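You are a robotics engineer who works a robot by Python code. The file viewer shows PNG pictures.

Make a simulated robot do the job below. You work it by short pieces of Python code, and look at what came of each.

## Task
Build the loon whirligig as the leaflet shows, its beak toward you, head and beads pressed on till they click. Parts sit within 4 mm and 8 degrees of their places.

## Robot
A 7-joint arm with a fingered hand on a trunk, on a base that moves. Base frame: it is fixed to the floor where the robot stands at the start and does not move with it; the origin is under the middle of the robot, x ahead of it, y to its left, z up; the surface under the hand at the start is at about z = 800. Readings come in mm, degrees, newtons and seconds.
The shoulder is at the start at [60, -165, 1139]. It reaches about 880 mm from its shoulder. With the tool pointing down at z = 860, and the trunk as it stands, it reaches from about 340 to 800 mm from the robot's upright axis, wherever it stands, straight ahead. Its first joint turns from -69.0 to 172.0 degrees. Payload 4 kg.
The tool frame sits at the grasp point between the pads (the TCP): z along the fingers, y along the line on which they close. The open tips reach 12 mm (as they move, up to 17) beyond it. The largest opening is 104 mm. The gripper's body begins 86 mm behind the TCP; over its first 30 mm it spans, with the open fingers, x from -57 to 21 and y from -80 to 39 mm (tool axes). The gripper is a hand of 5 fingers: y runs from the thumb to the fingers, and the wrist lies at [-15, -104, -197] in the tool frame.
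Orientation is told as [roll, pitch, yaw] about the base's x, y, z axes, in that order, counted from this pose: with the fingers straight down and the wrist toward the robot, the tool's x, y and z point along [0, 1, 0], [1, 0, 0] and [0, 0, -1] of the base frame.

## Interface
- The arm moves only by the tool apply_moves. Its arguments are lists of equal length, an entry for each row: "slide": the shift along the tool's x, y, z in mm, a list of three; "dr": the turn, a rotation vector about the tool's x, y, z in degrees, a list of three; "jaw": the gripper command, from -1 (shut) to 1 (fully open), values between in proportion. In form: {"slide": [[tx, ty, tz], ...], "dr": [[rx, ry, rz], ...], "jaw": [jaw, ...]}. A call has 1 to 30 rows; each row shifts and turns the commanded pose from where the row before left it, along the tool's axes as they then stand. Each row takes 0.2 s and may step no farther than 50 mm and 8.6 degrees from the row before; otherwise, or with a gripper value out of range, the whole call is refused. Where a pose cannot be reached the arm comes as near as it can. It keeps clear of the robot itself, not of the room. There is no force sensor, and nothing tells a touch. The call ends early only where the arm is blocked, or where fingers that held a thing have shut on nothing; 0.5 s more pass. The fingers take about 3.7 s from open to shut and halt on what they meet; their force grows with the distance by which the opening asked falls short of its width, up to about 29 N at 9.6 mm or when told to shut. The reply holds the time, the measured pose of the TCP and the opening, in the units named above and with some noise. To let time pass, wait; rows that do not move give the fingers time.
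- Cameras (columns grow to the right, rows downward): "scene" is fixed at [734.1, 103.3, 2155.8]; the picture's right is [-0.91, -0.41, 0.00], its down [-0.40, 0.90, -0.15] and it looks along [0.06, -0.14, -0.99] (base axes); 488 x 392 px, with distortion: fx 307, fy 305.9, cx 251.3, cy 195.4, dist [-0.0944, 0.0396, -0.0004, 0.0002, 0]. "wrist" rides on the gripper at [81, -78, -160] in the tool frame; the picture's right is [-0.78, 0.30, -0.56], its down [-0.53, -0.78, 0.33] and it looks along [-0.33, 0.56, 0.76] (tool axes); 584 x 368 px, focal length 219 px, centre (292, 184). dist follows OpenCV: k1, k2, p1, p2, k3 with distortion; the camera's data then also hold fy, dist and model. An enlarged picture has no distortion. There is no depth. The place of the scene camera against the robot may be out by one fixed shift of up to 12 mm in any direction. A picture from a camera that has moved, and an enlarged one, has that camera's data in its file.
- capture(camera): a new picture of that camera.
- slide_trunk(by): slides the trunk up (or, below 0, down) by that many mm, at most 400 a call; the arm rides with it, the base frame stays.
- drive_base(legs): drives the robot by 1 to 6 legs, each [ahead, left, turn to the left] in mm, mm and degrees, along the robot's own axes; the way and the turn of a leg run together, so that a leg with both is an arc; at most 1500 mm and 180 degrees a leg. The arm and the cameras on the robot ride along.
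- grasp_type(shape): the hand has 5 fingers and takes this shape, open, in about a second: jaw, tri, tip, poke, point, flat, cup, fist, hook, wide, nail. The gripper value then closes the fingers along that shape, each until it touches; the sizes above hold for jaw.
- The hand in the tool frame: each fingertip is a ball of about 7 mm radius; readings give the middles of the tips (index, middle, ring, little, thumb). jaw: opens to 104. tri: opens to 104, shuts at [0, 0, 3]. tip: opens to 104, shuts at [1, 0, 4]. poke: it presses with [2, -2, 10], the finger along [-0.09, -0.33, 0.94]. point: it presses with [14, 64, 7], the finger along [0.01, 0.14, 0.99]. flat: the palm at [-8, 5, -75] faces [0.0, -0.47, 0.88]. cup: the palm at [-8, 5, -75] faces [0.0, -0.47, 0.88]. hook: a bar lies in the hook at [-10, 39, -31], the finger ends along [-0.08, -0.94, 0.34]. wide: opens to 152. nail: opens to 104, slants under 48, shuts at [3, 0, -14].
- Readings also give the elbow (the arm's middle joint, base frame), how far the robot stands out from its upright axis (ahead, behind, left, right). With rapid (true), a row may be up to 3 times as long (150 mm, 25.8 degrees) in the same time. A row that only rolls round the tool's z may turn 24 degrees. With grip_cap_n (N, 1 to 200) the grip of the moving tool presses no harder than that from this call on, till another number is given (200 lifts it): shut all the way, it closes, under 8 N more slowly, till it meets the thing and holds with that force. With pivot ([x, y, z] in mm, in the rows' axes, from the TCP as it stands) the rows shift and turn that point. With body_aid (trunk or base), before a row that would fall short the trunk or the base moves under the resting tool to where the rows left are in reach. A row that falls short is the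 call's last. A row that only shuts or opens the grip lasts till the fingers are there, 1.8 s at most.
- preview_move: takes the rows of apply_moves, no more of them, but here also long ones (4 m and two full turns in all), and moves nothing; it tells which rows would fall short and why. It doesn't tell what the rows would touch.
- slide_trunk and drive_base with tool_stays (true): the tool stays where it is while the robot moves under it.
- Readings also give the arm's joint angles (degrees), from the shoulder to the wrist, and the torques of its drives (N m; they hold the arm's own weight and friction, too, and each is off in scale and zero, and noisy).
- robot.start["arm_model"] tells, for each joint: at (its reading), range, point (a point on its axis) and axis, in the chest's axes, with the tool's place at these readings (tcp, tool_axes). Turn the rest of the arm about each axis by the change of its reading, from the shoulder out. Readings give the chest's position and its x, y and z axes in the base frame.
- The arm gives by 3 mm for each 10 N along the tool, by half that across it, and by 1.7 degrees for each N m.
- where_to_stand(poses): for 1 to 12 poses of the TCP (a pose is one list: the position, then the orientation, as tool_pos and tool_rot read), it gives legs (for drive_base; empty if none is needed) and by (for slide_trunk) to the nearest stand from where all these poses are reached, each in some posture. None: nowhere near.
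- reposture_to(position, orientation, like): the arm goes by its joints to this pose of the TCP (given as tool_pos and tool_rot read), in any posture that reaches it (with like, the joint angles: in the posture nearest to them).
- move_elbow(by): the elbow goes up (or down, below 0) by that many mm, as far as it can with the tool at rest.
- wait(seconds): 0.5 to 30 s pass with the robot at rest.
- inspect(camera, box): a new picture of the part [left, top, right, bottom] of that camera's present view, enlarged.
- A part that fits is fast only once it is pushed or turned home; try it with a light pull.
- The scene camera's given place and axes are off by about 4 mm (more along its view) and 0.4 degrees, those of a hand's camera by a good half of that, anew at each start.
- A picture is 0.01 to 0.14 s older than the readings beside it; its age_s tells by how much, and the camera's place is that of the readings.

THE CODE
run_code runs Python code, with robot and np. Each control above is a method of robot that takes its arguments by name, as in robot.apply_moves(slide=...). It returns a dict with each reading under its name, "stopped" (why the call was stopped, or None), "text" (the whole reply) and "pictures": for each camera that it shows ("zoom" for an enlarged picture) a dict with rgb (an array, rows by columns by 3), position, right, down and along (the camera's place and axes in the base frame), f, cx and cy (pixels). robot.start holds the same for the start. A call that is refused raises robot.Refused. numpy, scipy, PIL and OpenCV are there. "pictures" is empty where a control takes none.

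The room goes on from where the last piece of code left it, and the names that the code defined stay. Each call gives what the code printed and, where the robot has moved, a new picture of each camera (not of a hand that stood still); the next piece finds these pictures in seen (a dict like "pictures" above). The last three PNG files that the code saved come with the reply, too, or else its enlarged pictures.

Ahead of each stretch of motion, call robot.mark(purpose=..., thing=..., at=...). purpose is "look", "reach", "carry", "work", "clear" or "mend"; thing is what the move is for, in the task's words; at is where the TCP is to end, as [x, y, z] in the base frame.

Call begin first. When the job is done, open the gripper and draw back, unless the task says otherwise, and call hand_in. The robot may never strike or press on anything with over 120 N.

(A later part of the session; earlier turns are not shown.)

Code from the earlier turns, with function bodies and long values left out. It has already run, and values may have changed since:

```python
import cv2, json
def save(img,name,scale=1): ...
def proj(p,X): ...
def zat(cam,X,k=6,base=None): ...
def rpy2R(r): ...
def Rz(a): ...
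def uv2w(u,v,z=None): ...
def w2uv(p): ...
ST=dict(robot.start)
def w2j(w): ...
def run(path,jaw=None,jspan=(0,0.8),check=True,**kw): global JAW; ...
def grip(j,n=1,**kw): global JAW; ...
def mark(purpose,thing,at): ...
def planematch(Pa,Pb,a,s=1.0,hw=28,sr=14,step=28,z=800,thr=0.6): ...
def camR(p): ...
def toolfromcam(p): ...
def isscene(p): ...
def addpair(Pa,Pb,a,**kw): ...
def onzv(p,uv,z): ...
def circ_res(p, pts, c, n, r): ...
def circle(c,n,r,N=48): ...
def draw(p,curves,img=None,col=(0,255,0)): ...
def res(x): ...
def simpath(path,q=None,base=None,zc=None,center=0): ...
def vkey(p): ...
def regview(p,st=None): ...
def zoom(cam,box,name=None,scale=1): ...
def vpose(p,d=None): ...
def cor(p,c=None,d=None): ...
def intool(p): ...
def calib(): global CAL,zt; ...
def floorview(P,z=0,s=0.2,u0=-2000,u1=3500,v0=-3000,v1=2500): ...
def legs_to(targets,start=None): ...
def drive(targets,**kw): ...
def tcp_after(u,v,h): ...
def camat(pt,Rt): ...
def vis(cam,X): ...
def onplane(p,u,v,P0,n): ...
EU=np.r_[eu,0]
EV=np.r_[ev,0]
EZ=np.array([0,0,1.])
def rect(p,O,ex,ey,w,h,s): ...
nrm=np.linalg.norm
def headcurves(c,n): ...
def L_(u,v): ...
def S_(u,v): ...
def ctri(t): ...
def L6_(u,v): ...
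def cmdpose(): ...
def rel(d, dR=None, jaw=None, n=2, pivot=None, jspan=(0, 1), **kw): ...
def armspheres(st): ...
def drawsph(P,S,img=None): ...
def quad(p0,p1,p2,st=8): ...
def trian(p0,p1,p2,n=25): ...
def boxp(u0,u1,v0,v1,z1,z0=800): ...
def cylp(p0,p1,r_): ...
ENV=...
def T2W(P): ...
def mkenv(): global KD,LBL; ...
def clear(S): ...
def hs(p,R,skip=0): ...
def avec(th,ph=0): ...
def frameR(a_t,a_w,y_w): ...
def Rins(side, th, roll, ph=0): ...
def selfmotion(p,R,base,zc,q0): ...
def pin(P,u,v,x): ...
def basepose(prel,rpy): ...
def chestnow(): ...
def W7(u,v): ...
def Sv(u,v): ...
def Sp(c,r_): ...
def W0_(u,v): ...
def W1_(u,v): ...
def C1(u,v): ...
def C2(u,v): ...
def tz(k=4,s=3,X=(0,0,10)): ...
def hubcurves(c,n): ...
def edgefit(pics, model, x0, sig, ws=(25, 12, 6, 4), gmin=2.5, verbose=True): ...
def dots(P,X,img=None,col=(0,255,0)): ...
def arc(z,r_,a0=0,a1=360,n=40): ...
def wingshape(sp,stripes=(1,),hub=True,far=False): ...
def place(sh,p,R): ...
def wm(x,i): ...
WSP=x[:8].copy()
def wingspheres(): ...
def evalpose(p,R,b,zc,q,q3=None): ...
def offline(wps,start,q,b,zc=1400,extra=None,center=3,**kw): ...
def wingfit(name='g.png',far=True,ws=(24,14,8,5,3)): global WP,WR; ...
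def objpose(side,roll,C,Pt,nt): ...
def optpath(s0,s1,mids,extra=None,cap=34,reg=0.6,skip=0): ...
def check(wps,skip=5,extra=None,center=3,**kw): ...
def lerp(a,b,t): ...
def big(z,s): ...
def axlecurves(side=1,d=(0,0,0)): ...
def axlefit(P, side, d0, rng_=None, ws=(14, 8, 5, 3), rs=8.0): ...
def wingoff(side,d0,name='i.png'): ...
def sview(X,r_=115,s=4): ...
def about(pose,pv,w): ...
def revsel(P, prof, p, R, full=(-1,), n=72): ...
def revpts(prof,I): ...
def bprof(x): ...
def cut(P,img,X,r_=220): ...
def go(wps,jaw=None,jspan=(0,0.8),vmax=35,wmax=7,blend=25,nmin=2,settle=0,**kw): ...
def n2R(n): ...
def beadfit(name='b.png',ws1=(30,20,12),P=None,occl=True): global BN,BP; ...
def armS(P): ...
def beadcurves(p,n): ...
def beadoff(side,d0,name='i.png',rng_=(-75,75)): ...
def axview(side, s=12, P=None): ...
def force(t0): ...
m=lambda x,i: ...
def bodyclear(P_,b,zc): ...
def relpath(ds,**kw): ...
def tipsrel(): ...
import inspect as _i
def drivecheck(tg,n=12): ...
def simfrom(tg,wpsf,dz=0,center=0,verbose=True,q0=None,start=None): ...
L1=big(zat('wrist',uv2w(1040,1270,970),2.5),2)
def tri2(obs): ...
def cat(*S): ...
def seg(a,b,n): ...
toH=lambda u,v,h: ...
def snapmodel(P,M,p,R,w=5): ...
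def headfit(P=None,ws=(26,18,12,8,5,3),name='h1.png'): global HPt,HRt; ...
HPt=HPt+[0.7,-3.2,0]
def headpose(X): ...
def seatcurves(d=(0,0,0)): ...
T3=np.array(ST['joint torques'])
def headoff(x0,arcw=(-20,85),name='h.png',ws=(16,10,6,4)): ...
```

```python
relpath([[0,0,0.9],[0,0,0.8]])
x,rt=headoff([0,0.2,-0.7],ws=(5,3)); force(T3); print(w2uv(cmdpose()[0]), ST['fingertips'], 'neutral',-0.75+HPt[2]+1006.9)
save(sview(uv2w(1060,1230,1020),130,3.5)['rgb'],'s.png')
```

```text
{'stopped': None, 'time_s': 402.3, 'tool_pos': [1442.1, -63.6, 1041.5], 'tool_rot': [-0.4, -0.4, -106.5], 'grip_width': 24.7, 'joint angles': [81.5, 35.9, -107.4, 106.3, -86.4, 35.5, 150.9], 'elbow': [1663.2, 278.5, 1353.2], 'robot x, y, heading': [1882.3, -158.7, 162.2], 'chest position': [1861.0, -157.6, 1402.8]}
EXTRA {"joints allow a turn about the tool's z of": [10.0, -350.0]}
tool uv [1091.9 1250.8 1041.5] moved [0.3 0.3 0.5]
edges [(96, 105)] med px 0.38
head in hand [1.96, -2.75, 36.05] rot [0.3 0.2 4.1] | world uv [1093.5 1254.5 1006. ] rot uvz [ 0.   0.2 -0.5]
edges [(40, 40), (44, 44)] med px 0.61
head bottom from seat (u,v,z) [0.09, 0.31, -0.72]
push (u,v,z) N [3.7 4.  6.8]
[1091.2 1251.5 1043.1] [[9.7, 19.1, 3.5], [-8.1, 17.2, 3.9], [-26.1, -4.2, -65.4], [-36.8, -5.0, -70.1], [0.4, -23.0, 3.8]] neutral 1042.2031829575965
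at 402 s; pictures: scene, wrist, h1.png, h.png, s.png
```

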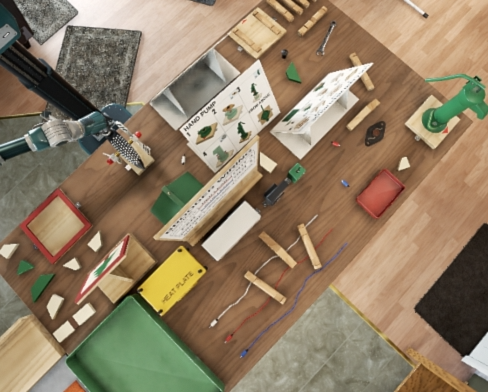

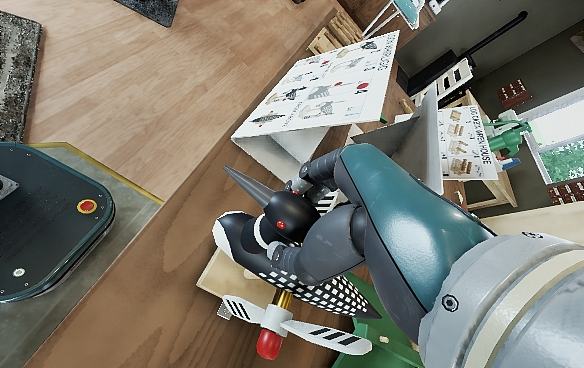

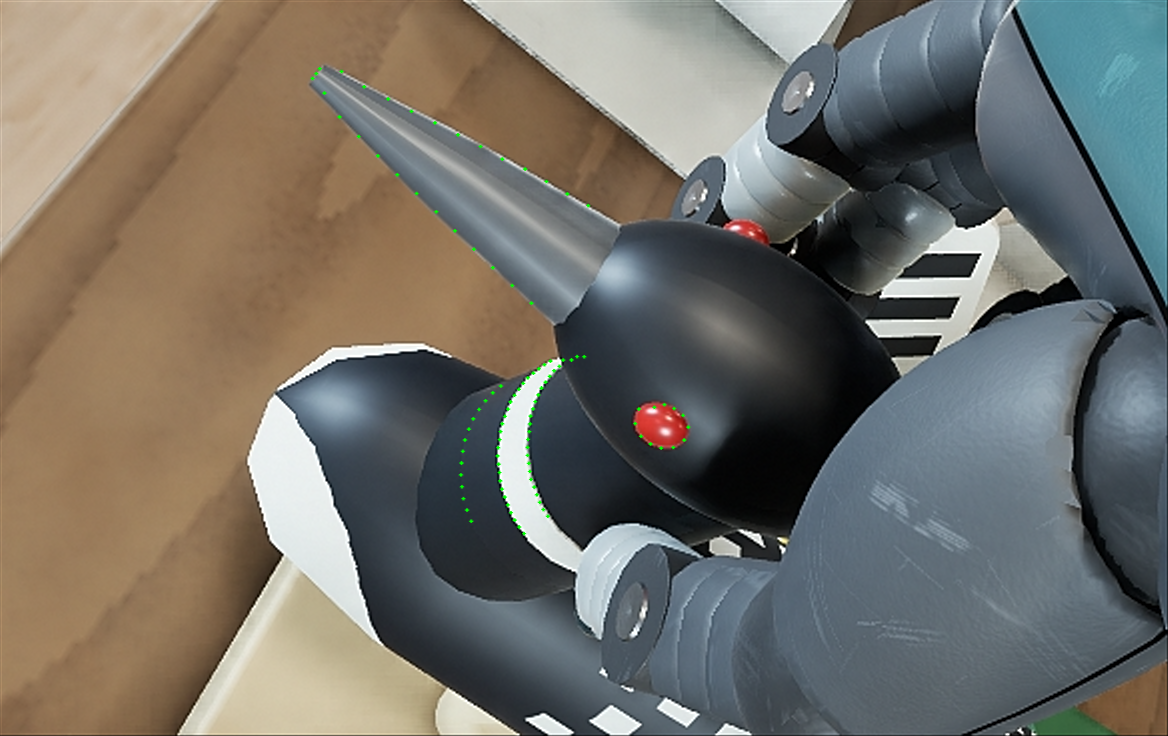

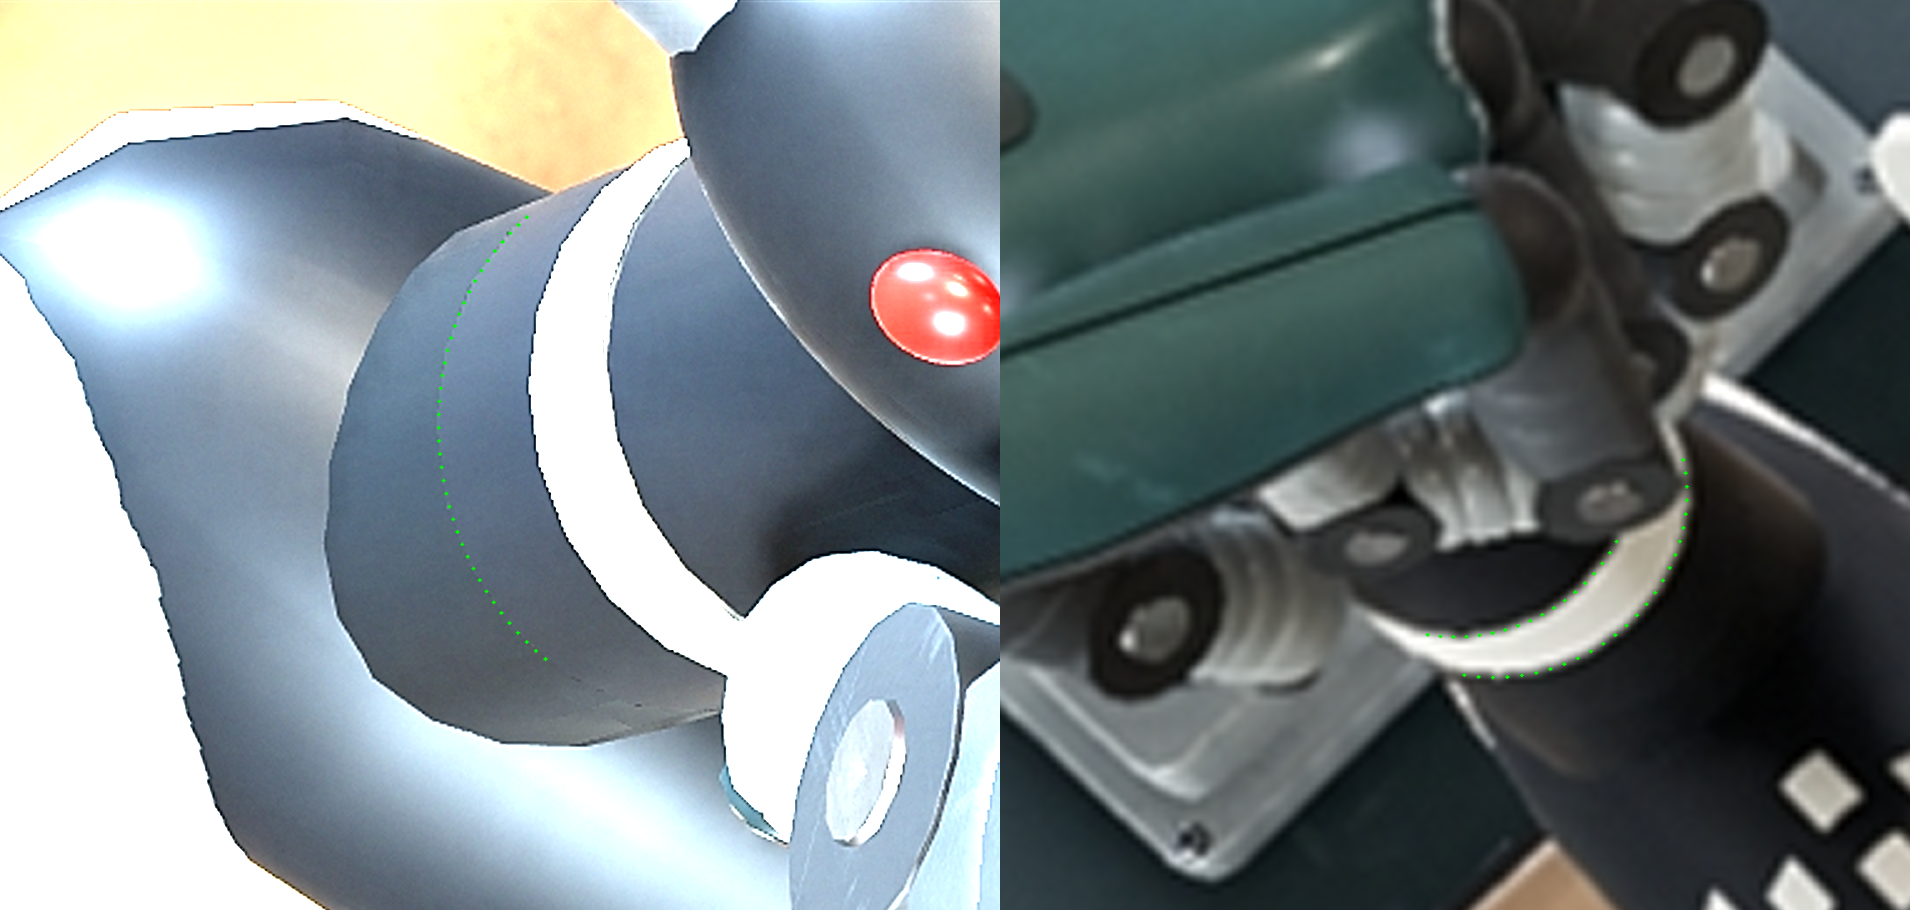

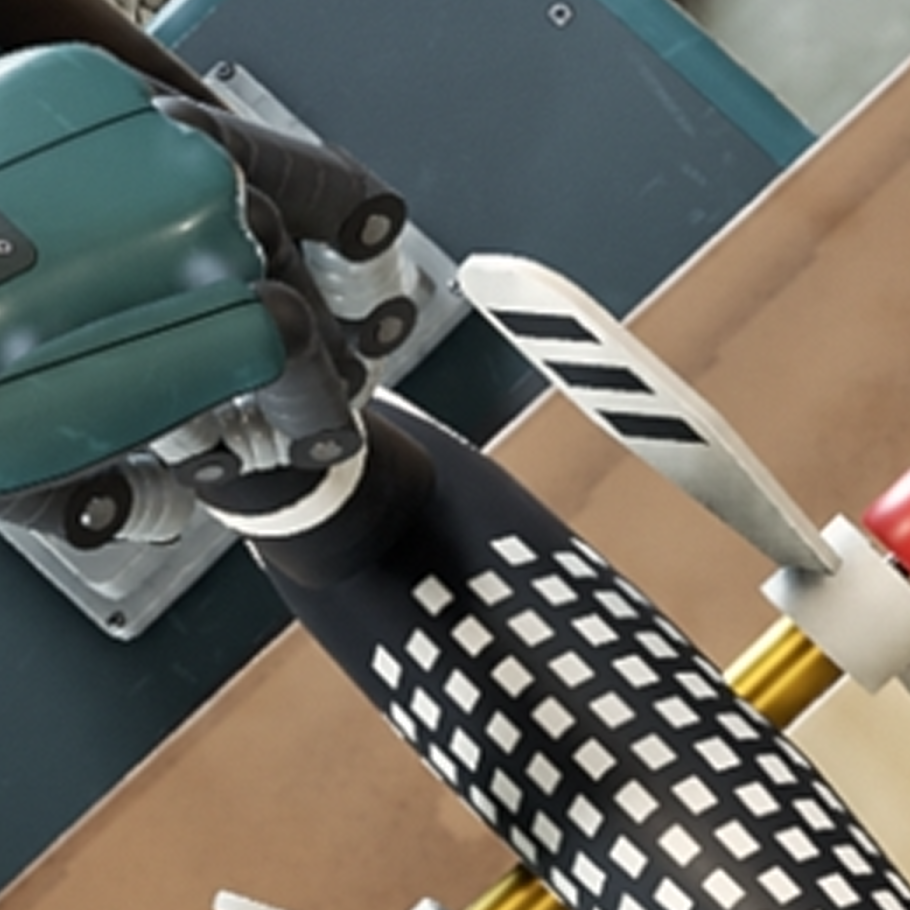

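```python
pE=uv2w(1180,1440,1160)
mark('clear','head',pE)
grip(w2j(35))
p,R=cmdpose()
path=[(p,R),(p+EV*1.5,R),(p+EV*3,R),(p+EV*3+EZ*2,R),(p+EV*3+EZ*5,R)]
run(path,jaw=w2j(46),jspan=(0,0.5)); print(ST['fingertips'])
save(sview(uv2w(1060,1230,1020),130,3.5)['rgb'],'s.png'); save(tz(3.0,2,(16,3,8))['rgb'],'h1.png')
```

```text
{'stopped': None, 'time_s': 403.8, 'tool_pos': [1444.0, -63.2, 1042.3], 'tool_rot': [-0.4, -0.4, -106.5], 'grip_width': 35.7, 'joint angles': [81.6, 35.8, -107.3, 106.2, -86.3, 35.6, 150.9], 'elbow': [1661.1, 281.6, 1353.8], 'robot x, y, heading': [1882.2, -158.5, 162.2], 'chest position': [1861.4, -156.9, 1401.8]}
EXTRA {"joints allow a turn about the tool's z of": [10.0, -350.0]}
[[8.5, 24.0, 4.0], [-8.7, 24.5, 3.9], [-25.9, -8.0, -58.1], [-37.1, -8.2, -63.2], [-0.3, -25.8, 3.1]]
{'stopped': None, 'time_s': 404.9, 'tool_pos': [1445.1, -60.0, 1046.5], 'tool_rot': [-0.4, -0.4, -106.5], 'grip_width': 45.0, 'joint angles': [82.0, 36.5, -107.1, 106.8, -85.9, 36.1, 150.8], 'elbow': [1661.9, 281.3, 1357.4], 'robot x, y, heading': [1882.2, -158.6, 162.2], 'chest position': [1861.3, -157.0, 1401.8]}
EXTRA {"joints allow a turn about the tool's z of": [10.0, -340.0]}
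[[9.4, 29.7, 3.8], [-8.1, 30.8, 4.3], [-24.4, -7.3, -55.2], [-35.8, -7.9, -61.5], [-0.6, -31.3, 2.7]]
at 405 s; pictures: scene, wrist, s.png, h1.png
```

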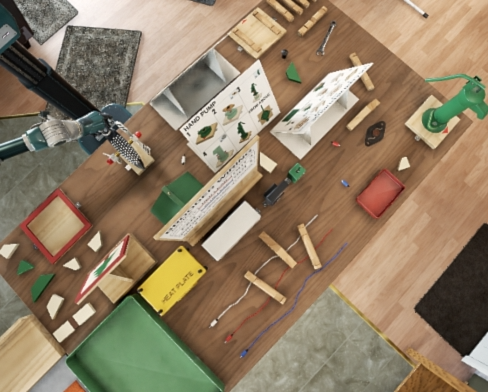

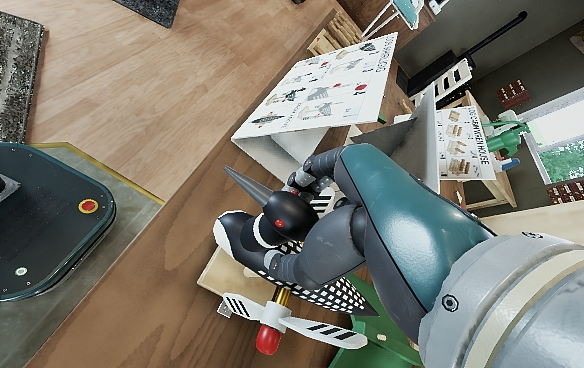

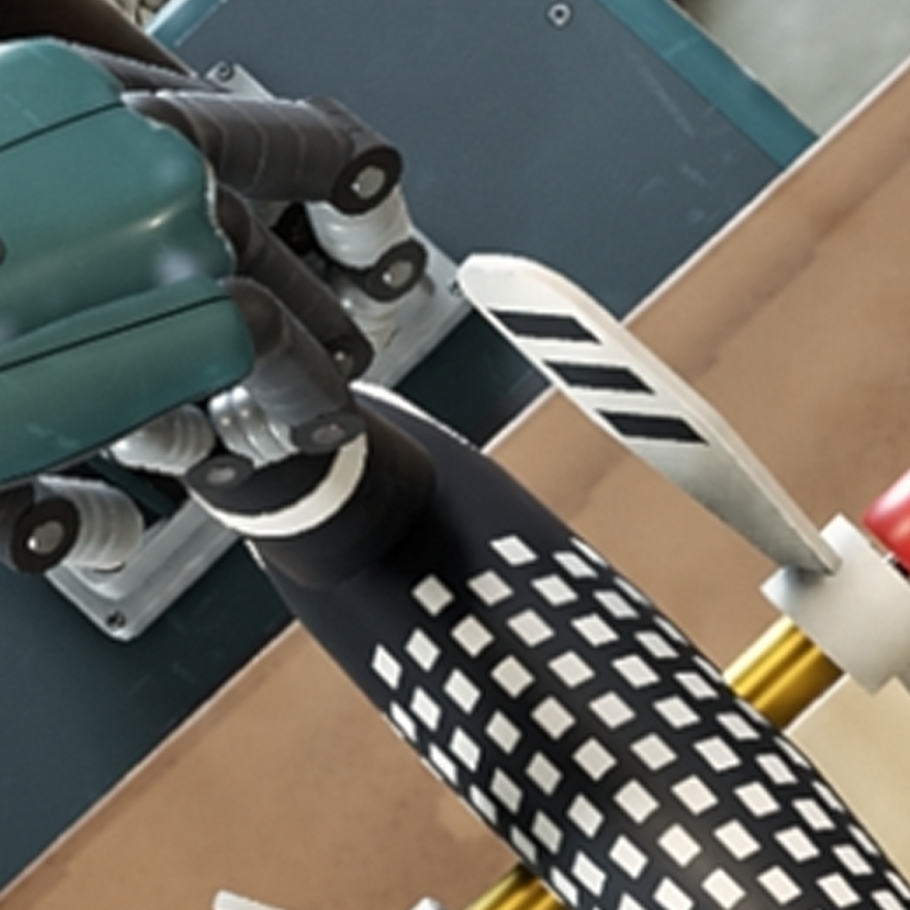

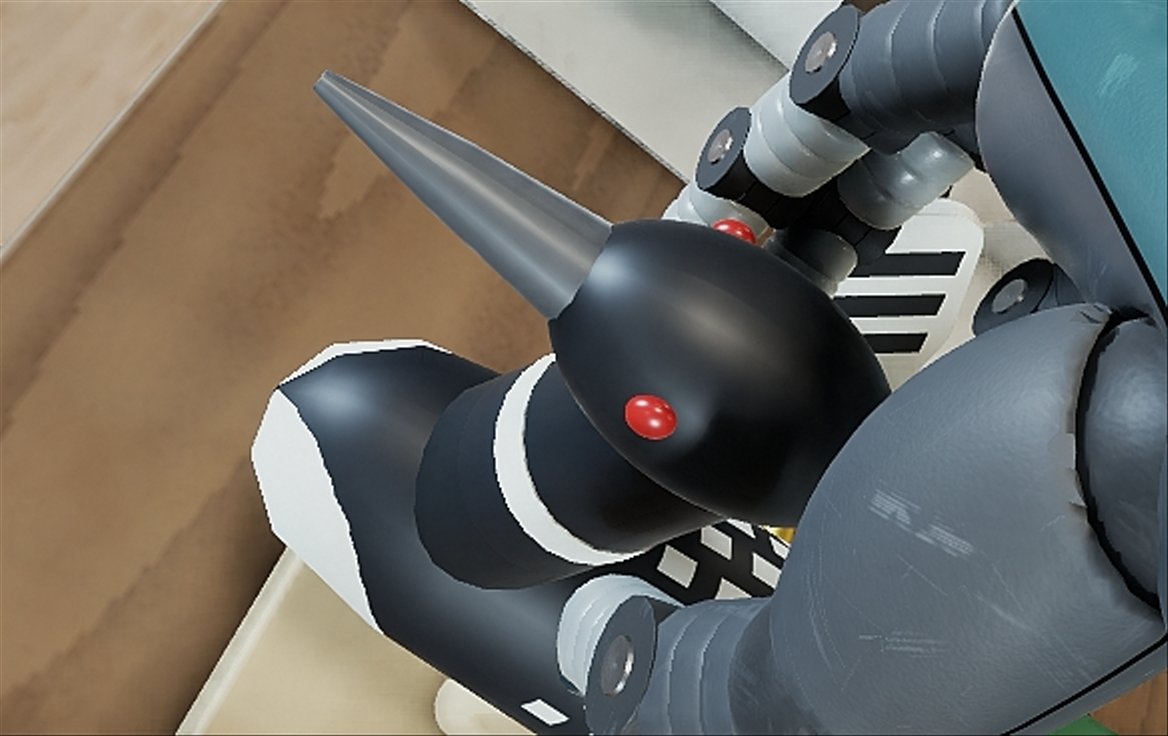

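```python
p,R=cmdpose(); pE=uv2w(1170,1440,1130); RE=rpy2R([0,0,-112])
wps=[(p+EZ*75,R),(pE,RE)]
check(wps,skip=0,center=0,blend=12,vmax=30)
mark('clear','head',pE)
go(wps,jaw=w2j(85),jspan=(0.15,0.9),blend=12,vmax=30)
save(sview(uv2w(1040,1254,980),175,2.8)['rgb'],'s.png')
save(big(zat('wrist',uv2w(1050,1260,975),2.0),2)['rgb'],'w.png')
save(np.vstack([axview(1),axview(-1)]),'a.png')
```

```text
12 rows: every row is in reach
hand [13, 27, 47, 62, 67, 70, 75, 84, 100, 118, 130, 137] (13.8, 4, 'wingL')
arm (185.5, 0, 'wingR') margin,joint,row (10, 4, 10) q end [  93.    80.3 -107.1  134.5  -76.6   48.1  137.8]
{'stopped': None, 'time_s': 407.7, 'tool_pos': [1580.2, 87.5, 1130.4], 'tool_rot': [0.0, 0.3, -111.7], 'grip_width': 85.8, 'joint angles': [88.4, 76.7, -103.5, 130.2, -75.7, 48.7, 136.8], 'elbow': [1882.2, 359.9, 1396.9], 'robot x, y, heading': [1878.4, -157.2, 162.2], 'chest position': [1865.1, -154.3, 1403.5]}
EXTRA {"joints allow a turn about the tool's z of": [20.0, -230.0]}
tool uv [1169.7 1440.1 1130.4] err uv [-0.3  0.1  0.4] rot err [ 0.3 -0.   0.3]
red from..to [(70.6, 74.5), (70.6, 91.2), (69.4, 91.8), (70.5, 91.2)]
red from..to [(77.8, 89.8), (70.4, 90.8), (70.7, 91.6), (70.5, 91.0)]
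at 408 s; pictures: scene, wrist, s.png, w.png, a.png
```

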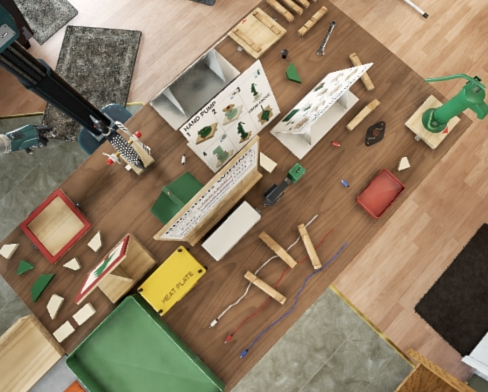

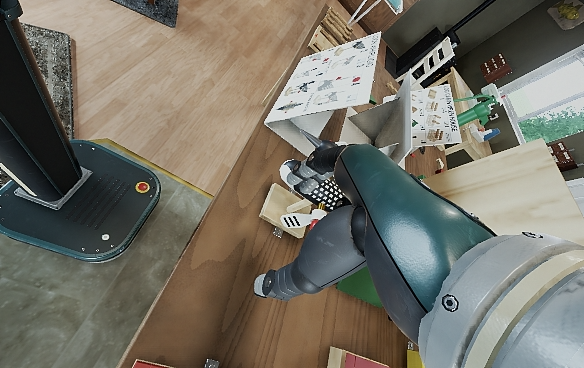

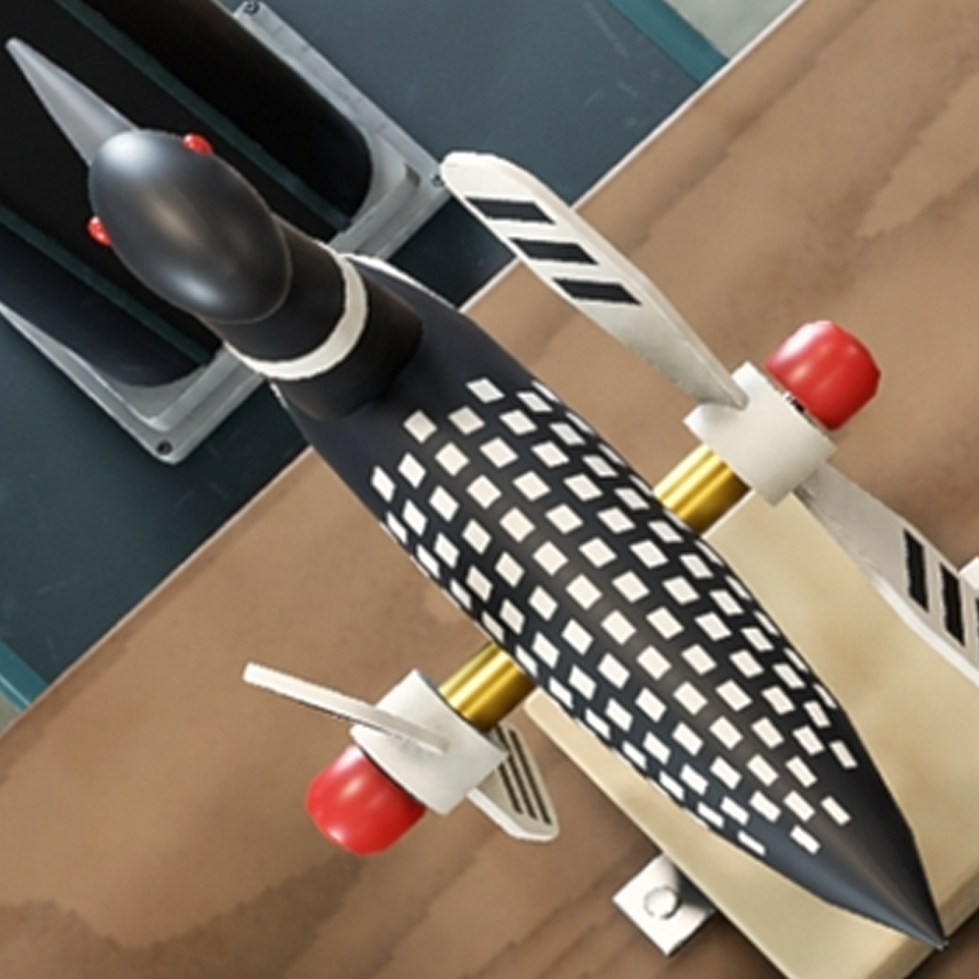

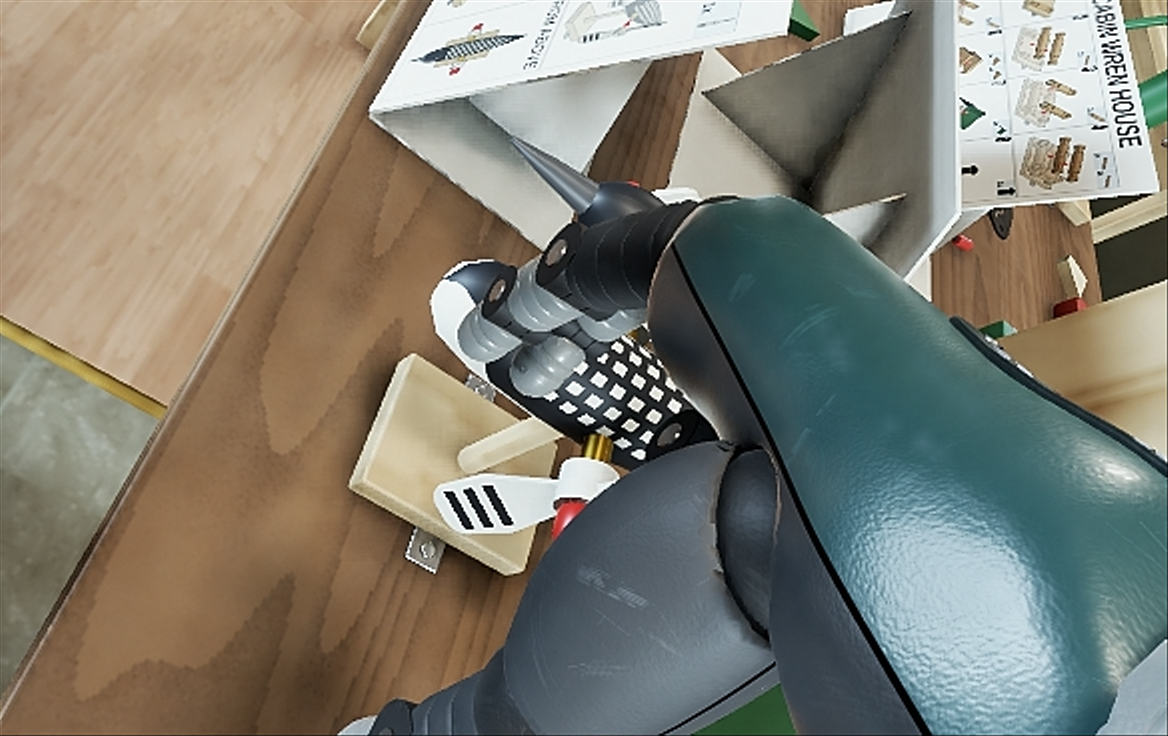

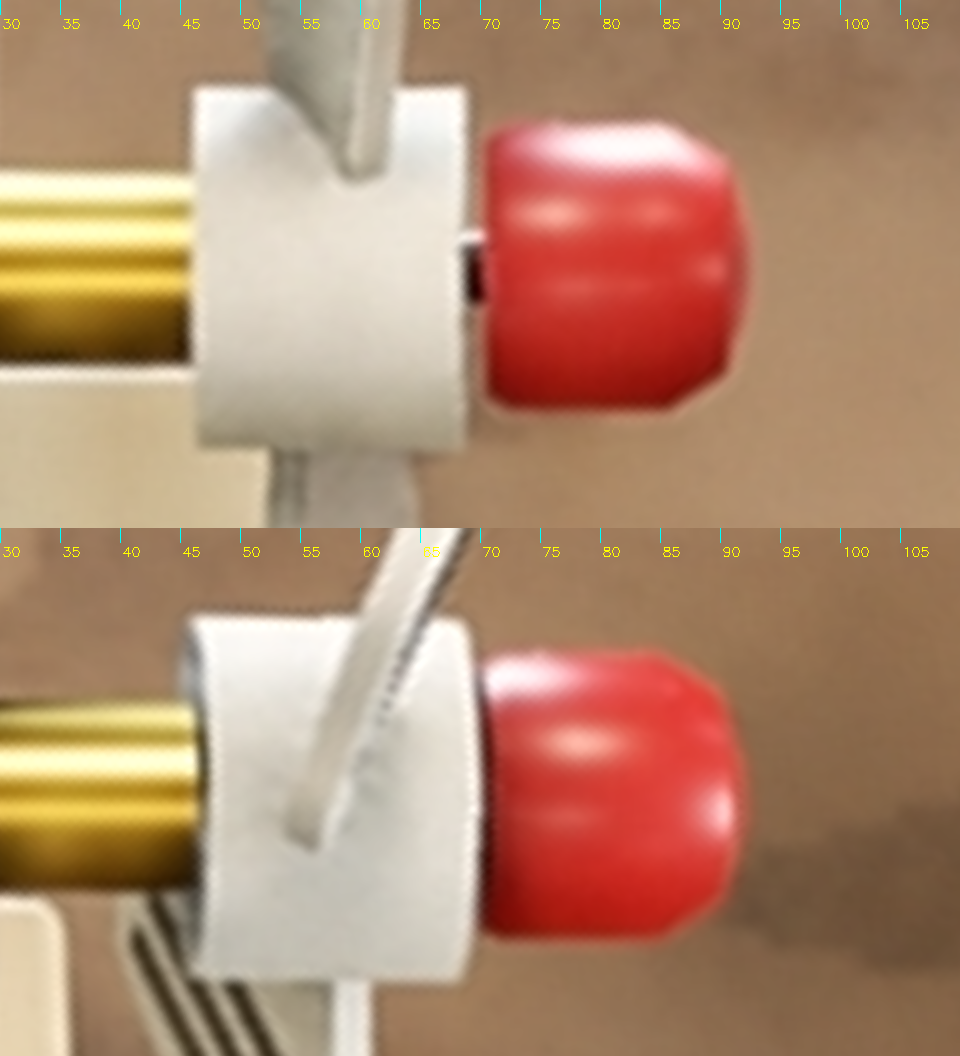

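```python
import os
print(sorted(os.listdir('.')))
print(ENV['leaf'].min(0),ENV['leaf'].max(0))
S0_=robot.start['pictures']['scene']['rgb']; S1_=robot.capture(camera='scene')['pictures']['scene']['rgb']
a=cv2.GaussianBlur(S0_.astype(np.float32),(0,0),0.8); b=cv2.GaussianBlur(S1_.astype(np.float32),(0,0),0.8); b*=np.median(a/(b+1),axis=(0,1))
df=np.clip(np.abs(a-b)*4,0,255).astype(np.uint8)
save(np.hstack([S0_,S1_,df]),'cmp.png',1.35)
LZ=zat('wrist',uv2w(1085,900,950),2.6); save(np.rot90(big(LZ,2.5)['rgb']),'lf.png')
```

```text
['.link', '.mark', '.new', '.shown', 'a.png', 'b.png', 'c.png', 'd.png', 'f.png', 'f1.png', 'f2.png', 'g.png', 'g2.png', 'h.png', 'h0.png', 'h1.png', 'h2.png', 'i.png', 'l.png', 'l0.png', 'l1.png', 'l2.png', 'm.png', 'now.json', 'parts.png', 'pics', 'printed.txt', 's.png', 't1.png', 't2.png', 't3.png', 'top.png', 'v.png', 'w.png', 'x.png', 'z.png', 'z1.png', 'z2.png', 'z3.png']
[995. 614. 803.] [1181. 1037. 1066.]
at 408 s; pictures: cmp.png, lf.png
```

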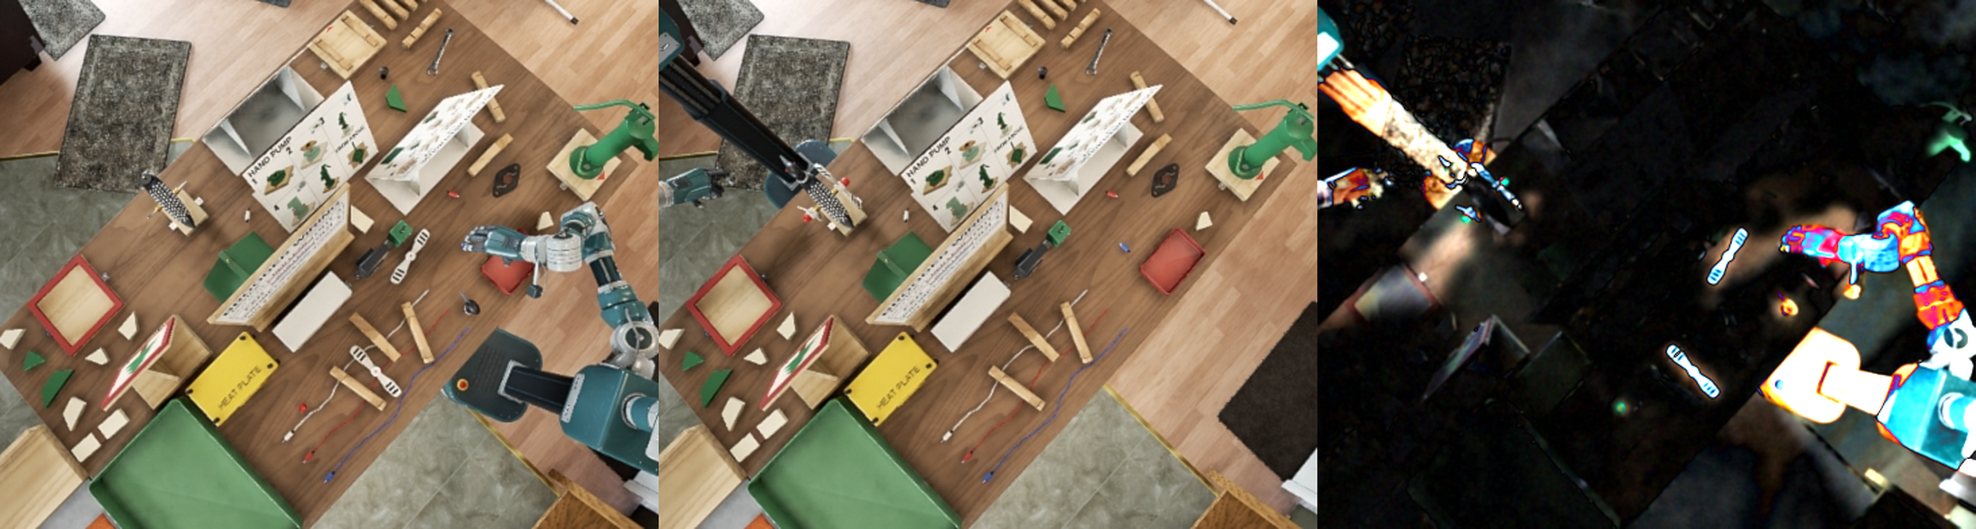

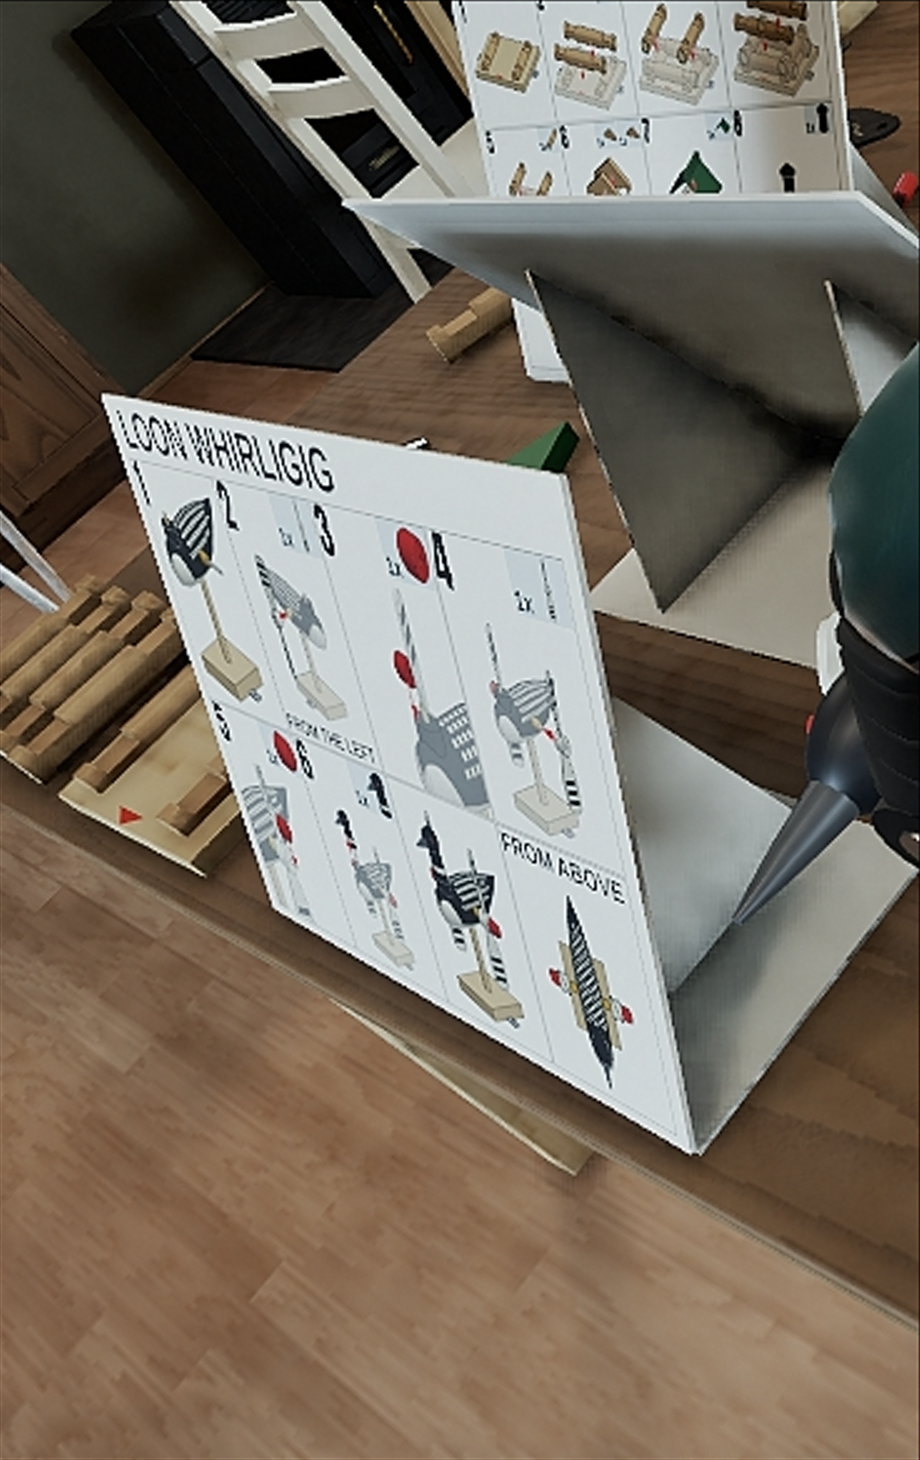

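```python
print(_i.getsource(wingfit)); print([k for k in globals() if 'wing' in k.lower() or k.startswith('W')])
SS=cor(sview(uv2w(1040,1254,980),175,2.8))
def tipang(P,uv,v0):
    th=np.radians(np.arange(-25,60,0.25)); X=np.array([uv2w(1019.4+106*np.sin(t),v0,960.7+106*np.cos(t)) for t in th]); e=nrm(proj(P,X)-uv,axis=1); return np.degrees(th[e.argmin()]),e.min()
print(tipang(SS,(462,155),1196.5),tipang(cor(L1),(843,452),1311.5),tipang(cor(L1),(368,535),1311.5),tipang(cor(L1),(700,22),1196.5))
cv=[]
for v0,angs in ((1196.5,(0,30,35,40)),(1311.5,(-10,0,10))):
    for a in angs:
        t=np.radians(a); cv.append(np.array([uv2w(1019.4+s*106*np.sin(t),v0,960.7+s*106*np.cos(t)) for s in(-1,1)]))
save(draw(SS,cv),'s.png'); save(draw(cor(L1),cv),'l.png'); save(draw(cor(big(zat('wrist',uv2w(1030,1300,915),4.0),2)),cv),'w.png')
```

```text
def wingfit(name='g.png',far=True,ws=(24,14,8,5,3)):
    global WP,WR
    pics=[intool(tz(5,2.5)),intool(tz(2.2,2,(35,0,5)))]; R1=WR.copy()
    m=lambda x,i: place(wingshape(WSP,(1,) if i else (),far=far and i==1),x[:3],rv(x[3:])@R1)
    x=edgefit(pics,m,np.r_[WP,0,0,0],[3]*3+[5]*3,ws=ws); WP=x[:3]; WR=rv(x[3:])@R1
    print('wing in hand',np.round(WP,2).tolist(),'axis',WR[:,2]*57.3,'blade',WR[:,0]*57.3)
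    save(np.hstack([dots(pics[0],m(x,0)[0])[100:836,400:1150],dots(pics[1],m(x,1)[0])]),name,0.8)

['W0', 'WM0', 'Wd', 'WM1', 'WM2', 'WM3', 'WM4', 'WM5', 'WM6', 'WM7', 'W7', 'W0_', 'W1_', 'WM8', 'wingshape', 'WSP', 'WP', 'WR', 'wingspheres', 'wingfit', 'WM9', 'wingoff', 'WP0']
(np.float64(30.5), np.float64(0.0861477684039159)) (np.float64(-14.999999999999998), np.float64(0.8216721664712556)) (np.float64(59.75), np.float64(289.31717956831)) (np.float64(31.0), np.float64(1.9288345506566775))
at 408 s; pictures: s.png, l.png, w.png
```

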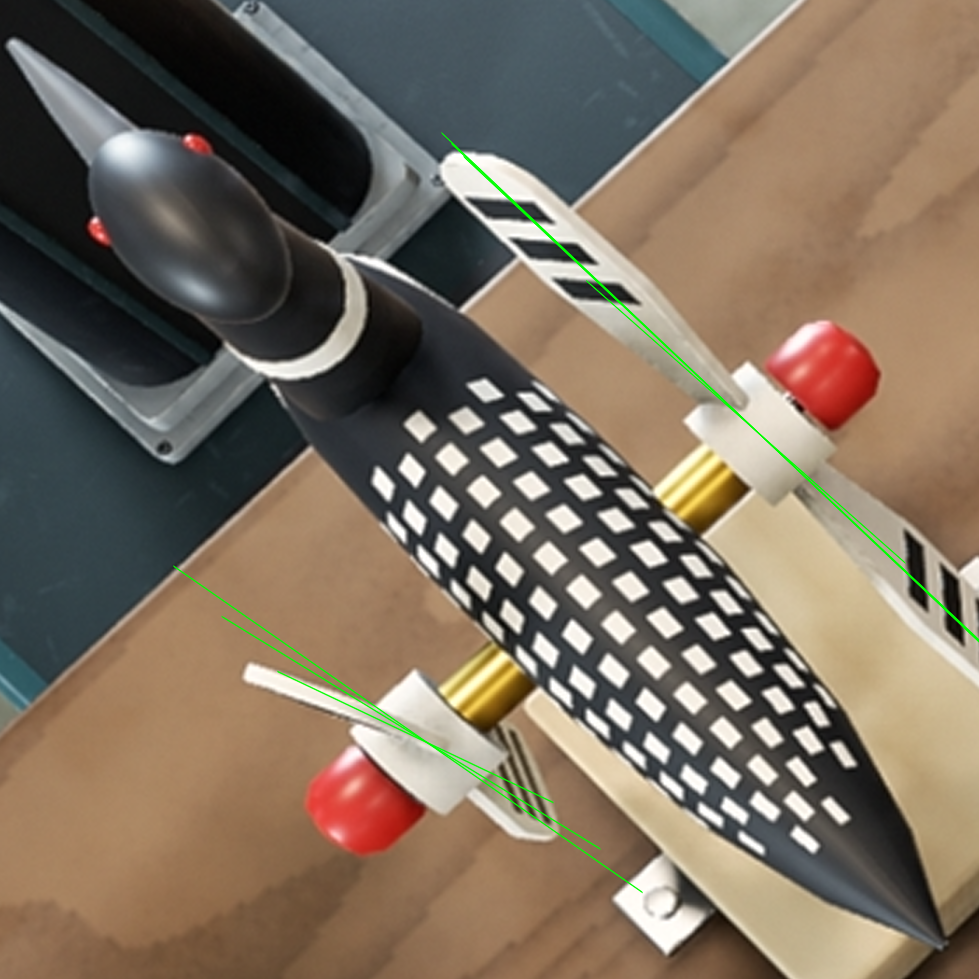

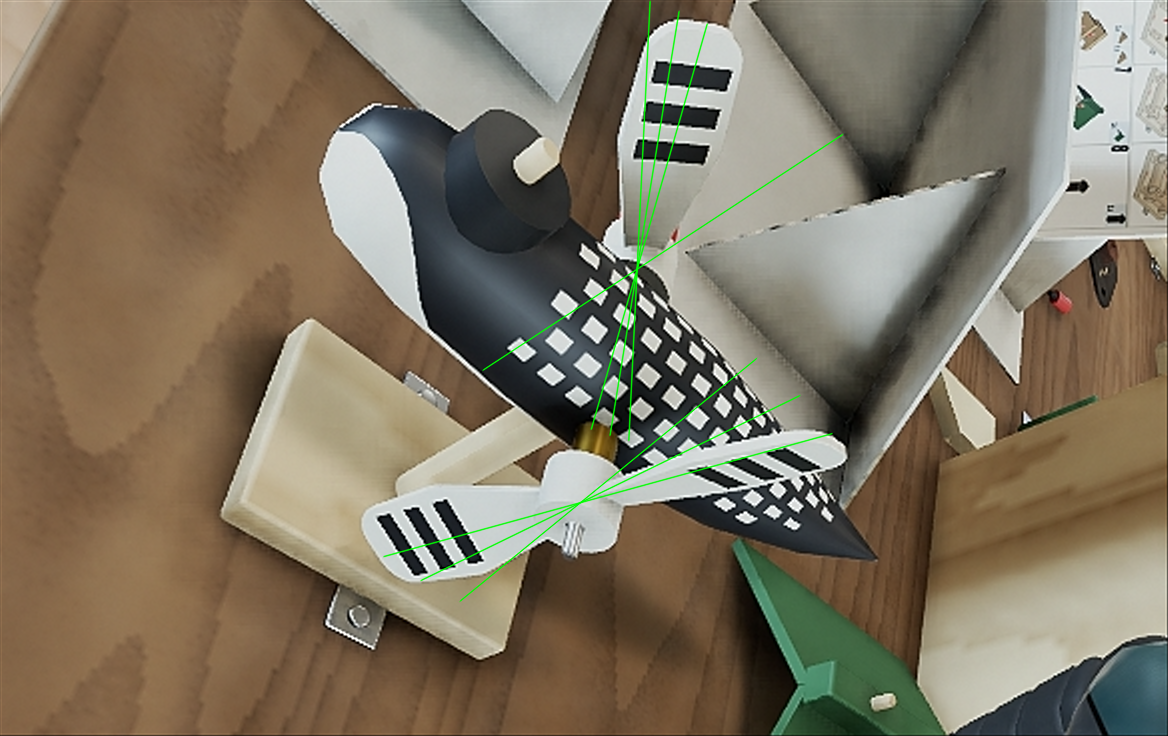

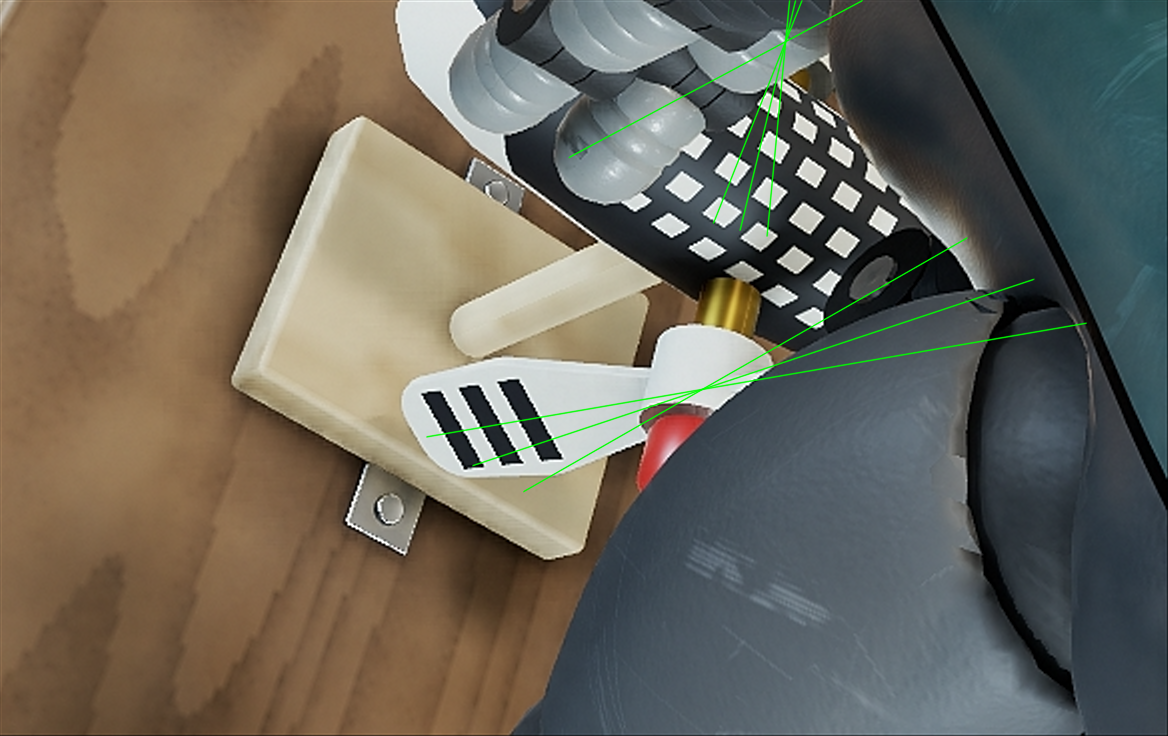

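```python
def cat(*S):
    if len(S)==1: S=S[0]
    return np.vstack([s[0] for s in S]),np.vstack([s[1] for s in S])
def wpose(side,th,d=(0,0,0)):
    t=np.radians(th); ex=np.sin(t)*EU+np.cos(t)*EZ; R=np.array([ex,np.cross(EV,ex),EV]).T
    return uv2w(1019.4,1254+68.8 if side<0 else 1254-46.6,960.7)+Rz(-20)@np.array(d,float),R
def wangle(P,side,th0,stripes=(1,),ws=(10,6,4,3)):
    P=cor(P); sh=wingshape(WSP,stripes,hub=False); m=lambda x,i: place(sh,*wpose(side,x[0],x[1:]))
    x=edgefit([P],m,[th0,0,0,0],[5,1,0.5,1],ws=ws); print('wing',side,'angle',x); return x,dots(P,m(x,0)[0])
xl,i1=wangle(L1,1,31.5); xr,i2=wangle(L1,-1,-14,(1,-1))
WN=big(zat('wrist',uv2w(1030,1300,915),4.0),2); xr2,i3=wangle(WN,-1,-12,(-1,))
save(np.hstack([i1[:400,500:900],i2[300:700,330:880],i3[200:600,350:800]]),'w.png',1.3)
# blade outline in blade plane (left wing, face toward camera)
p_,R_=wpose(1,xl[0],xl[1:]); be=np.radians(WSP[2]); ew=R_@[0,np.cos(be),np.sin(be)]; en=R_@[0,-np.sin(be),np.cos(be)]; O=p_+R_@[0,0,-11]+en*2
im=rect(cor(L1),O-25*ew,R_[:,0],ew,115,50,8)
for r_ in range(0,115,10): cv2.line(im,(r_*8,0),(r_*8,400),(0,200,0),1); cv2.putText(im,str(r_),(r_*8+2,14),0,0.45,(255,0,0),1)
for w_ in range(5,50,5): cv2.line(im,(0,w_*8),(920,w_*8),(0,200,0),1)
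save(im,'l.png')
```

```text
edges [(54, 54)] med px 0.19
wing 1 angle [30.8 -0.5  0.  -0.4]
edges [(107, 108)] med px 0.25
wing -1 angle [-12.7  -0.5  -0.7  -0.3]
edges [(54, 54)] med px 0.26
wing -1 angle [-13.   -0.9   0.4   0.1]
at 408 s; pictures: w.png, l.png
```

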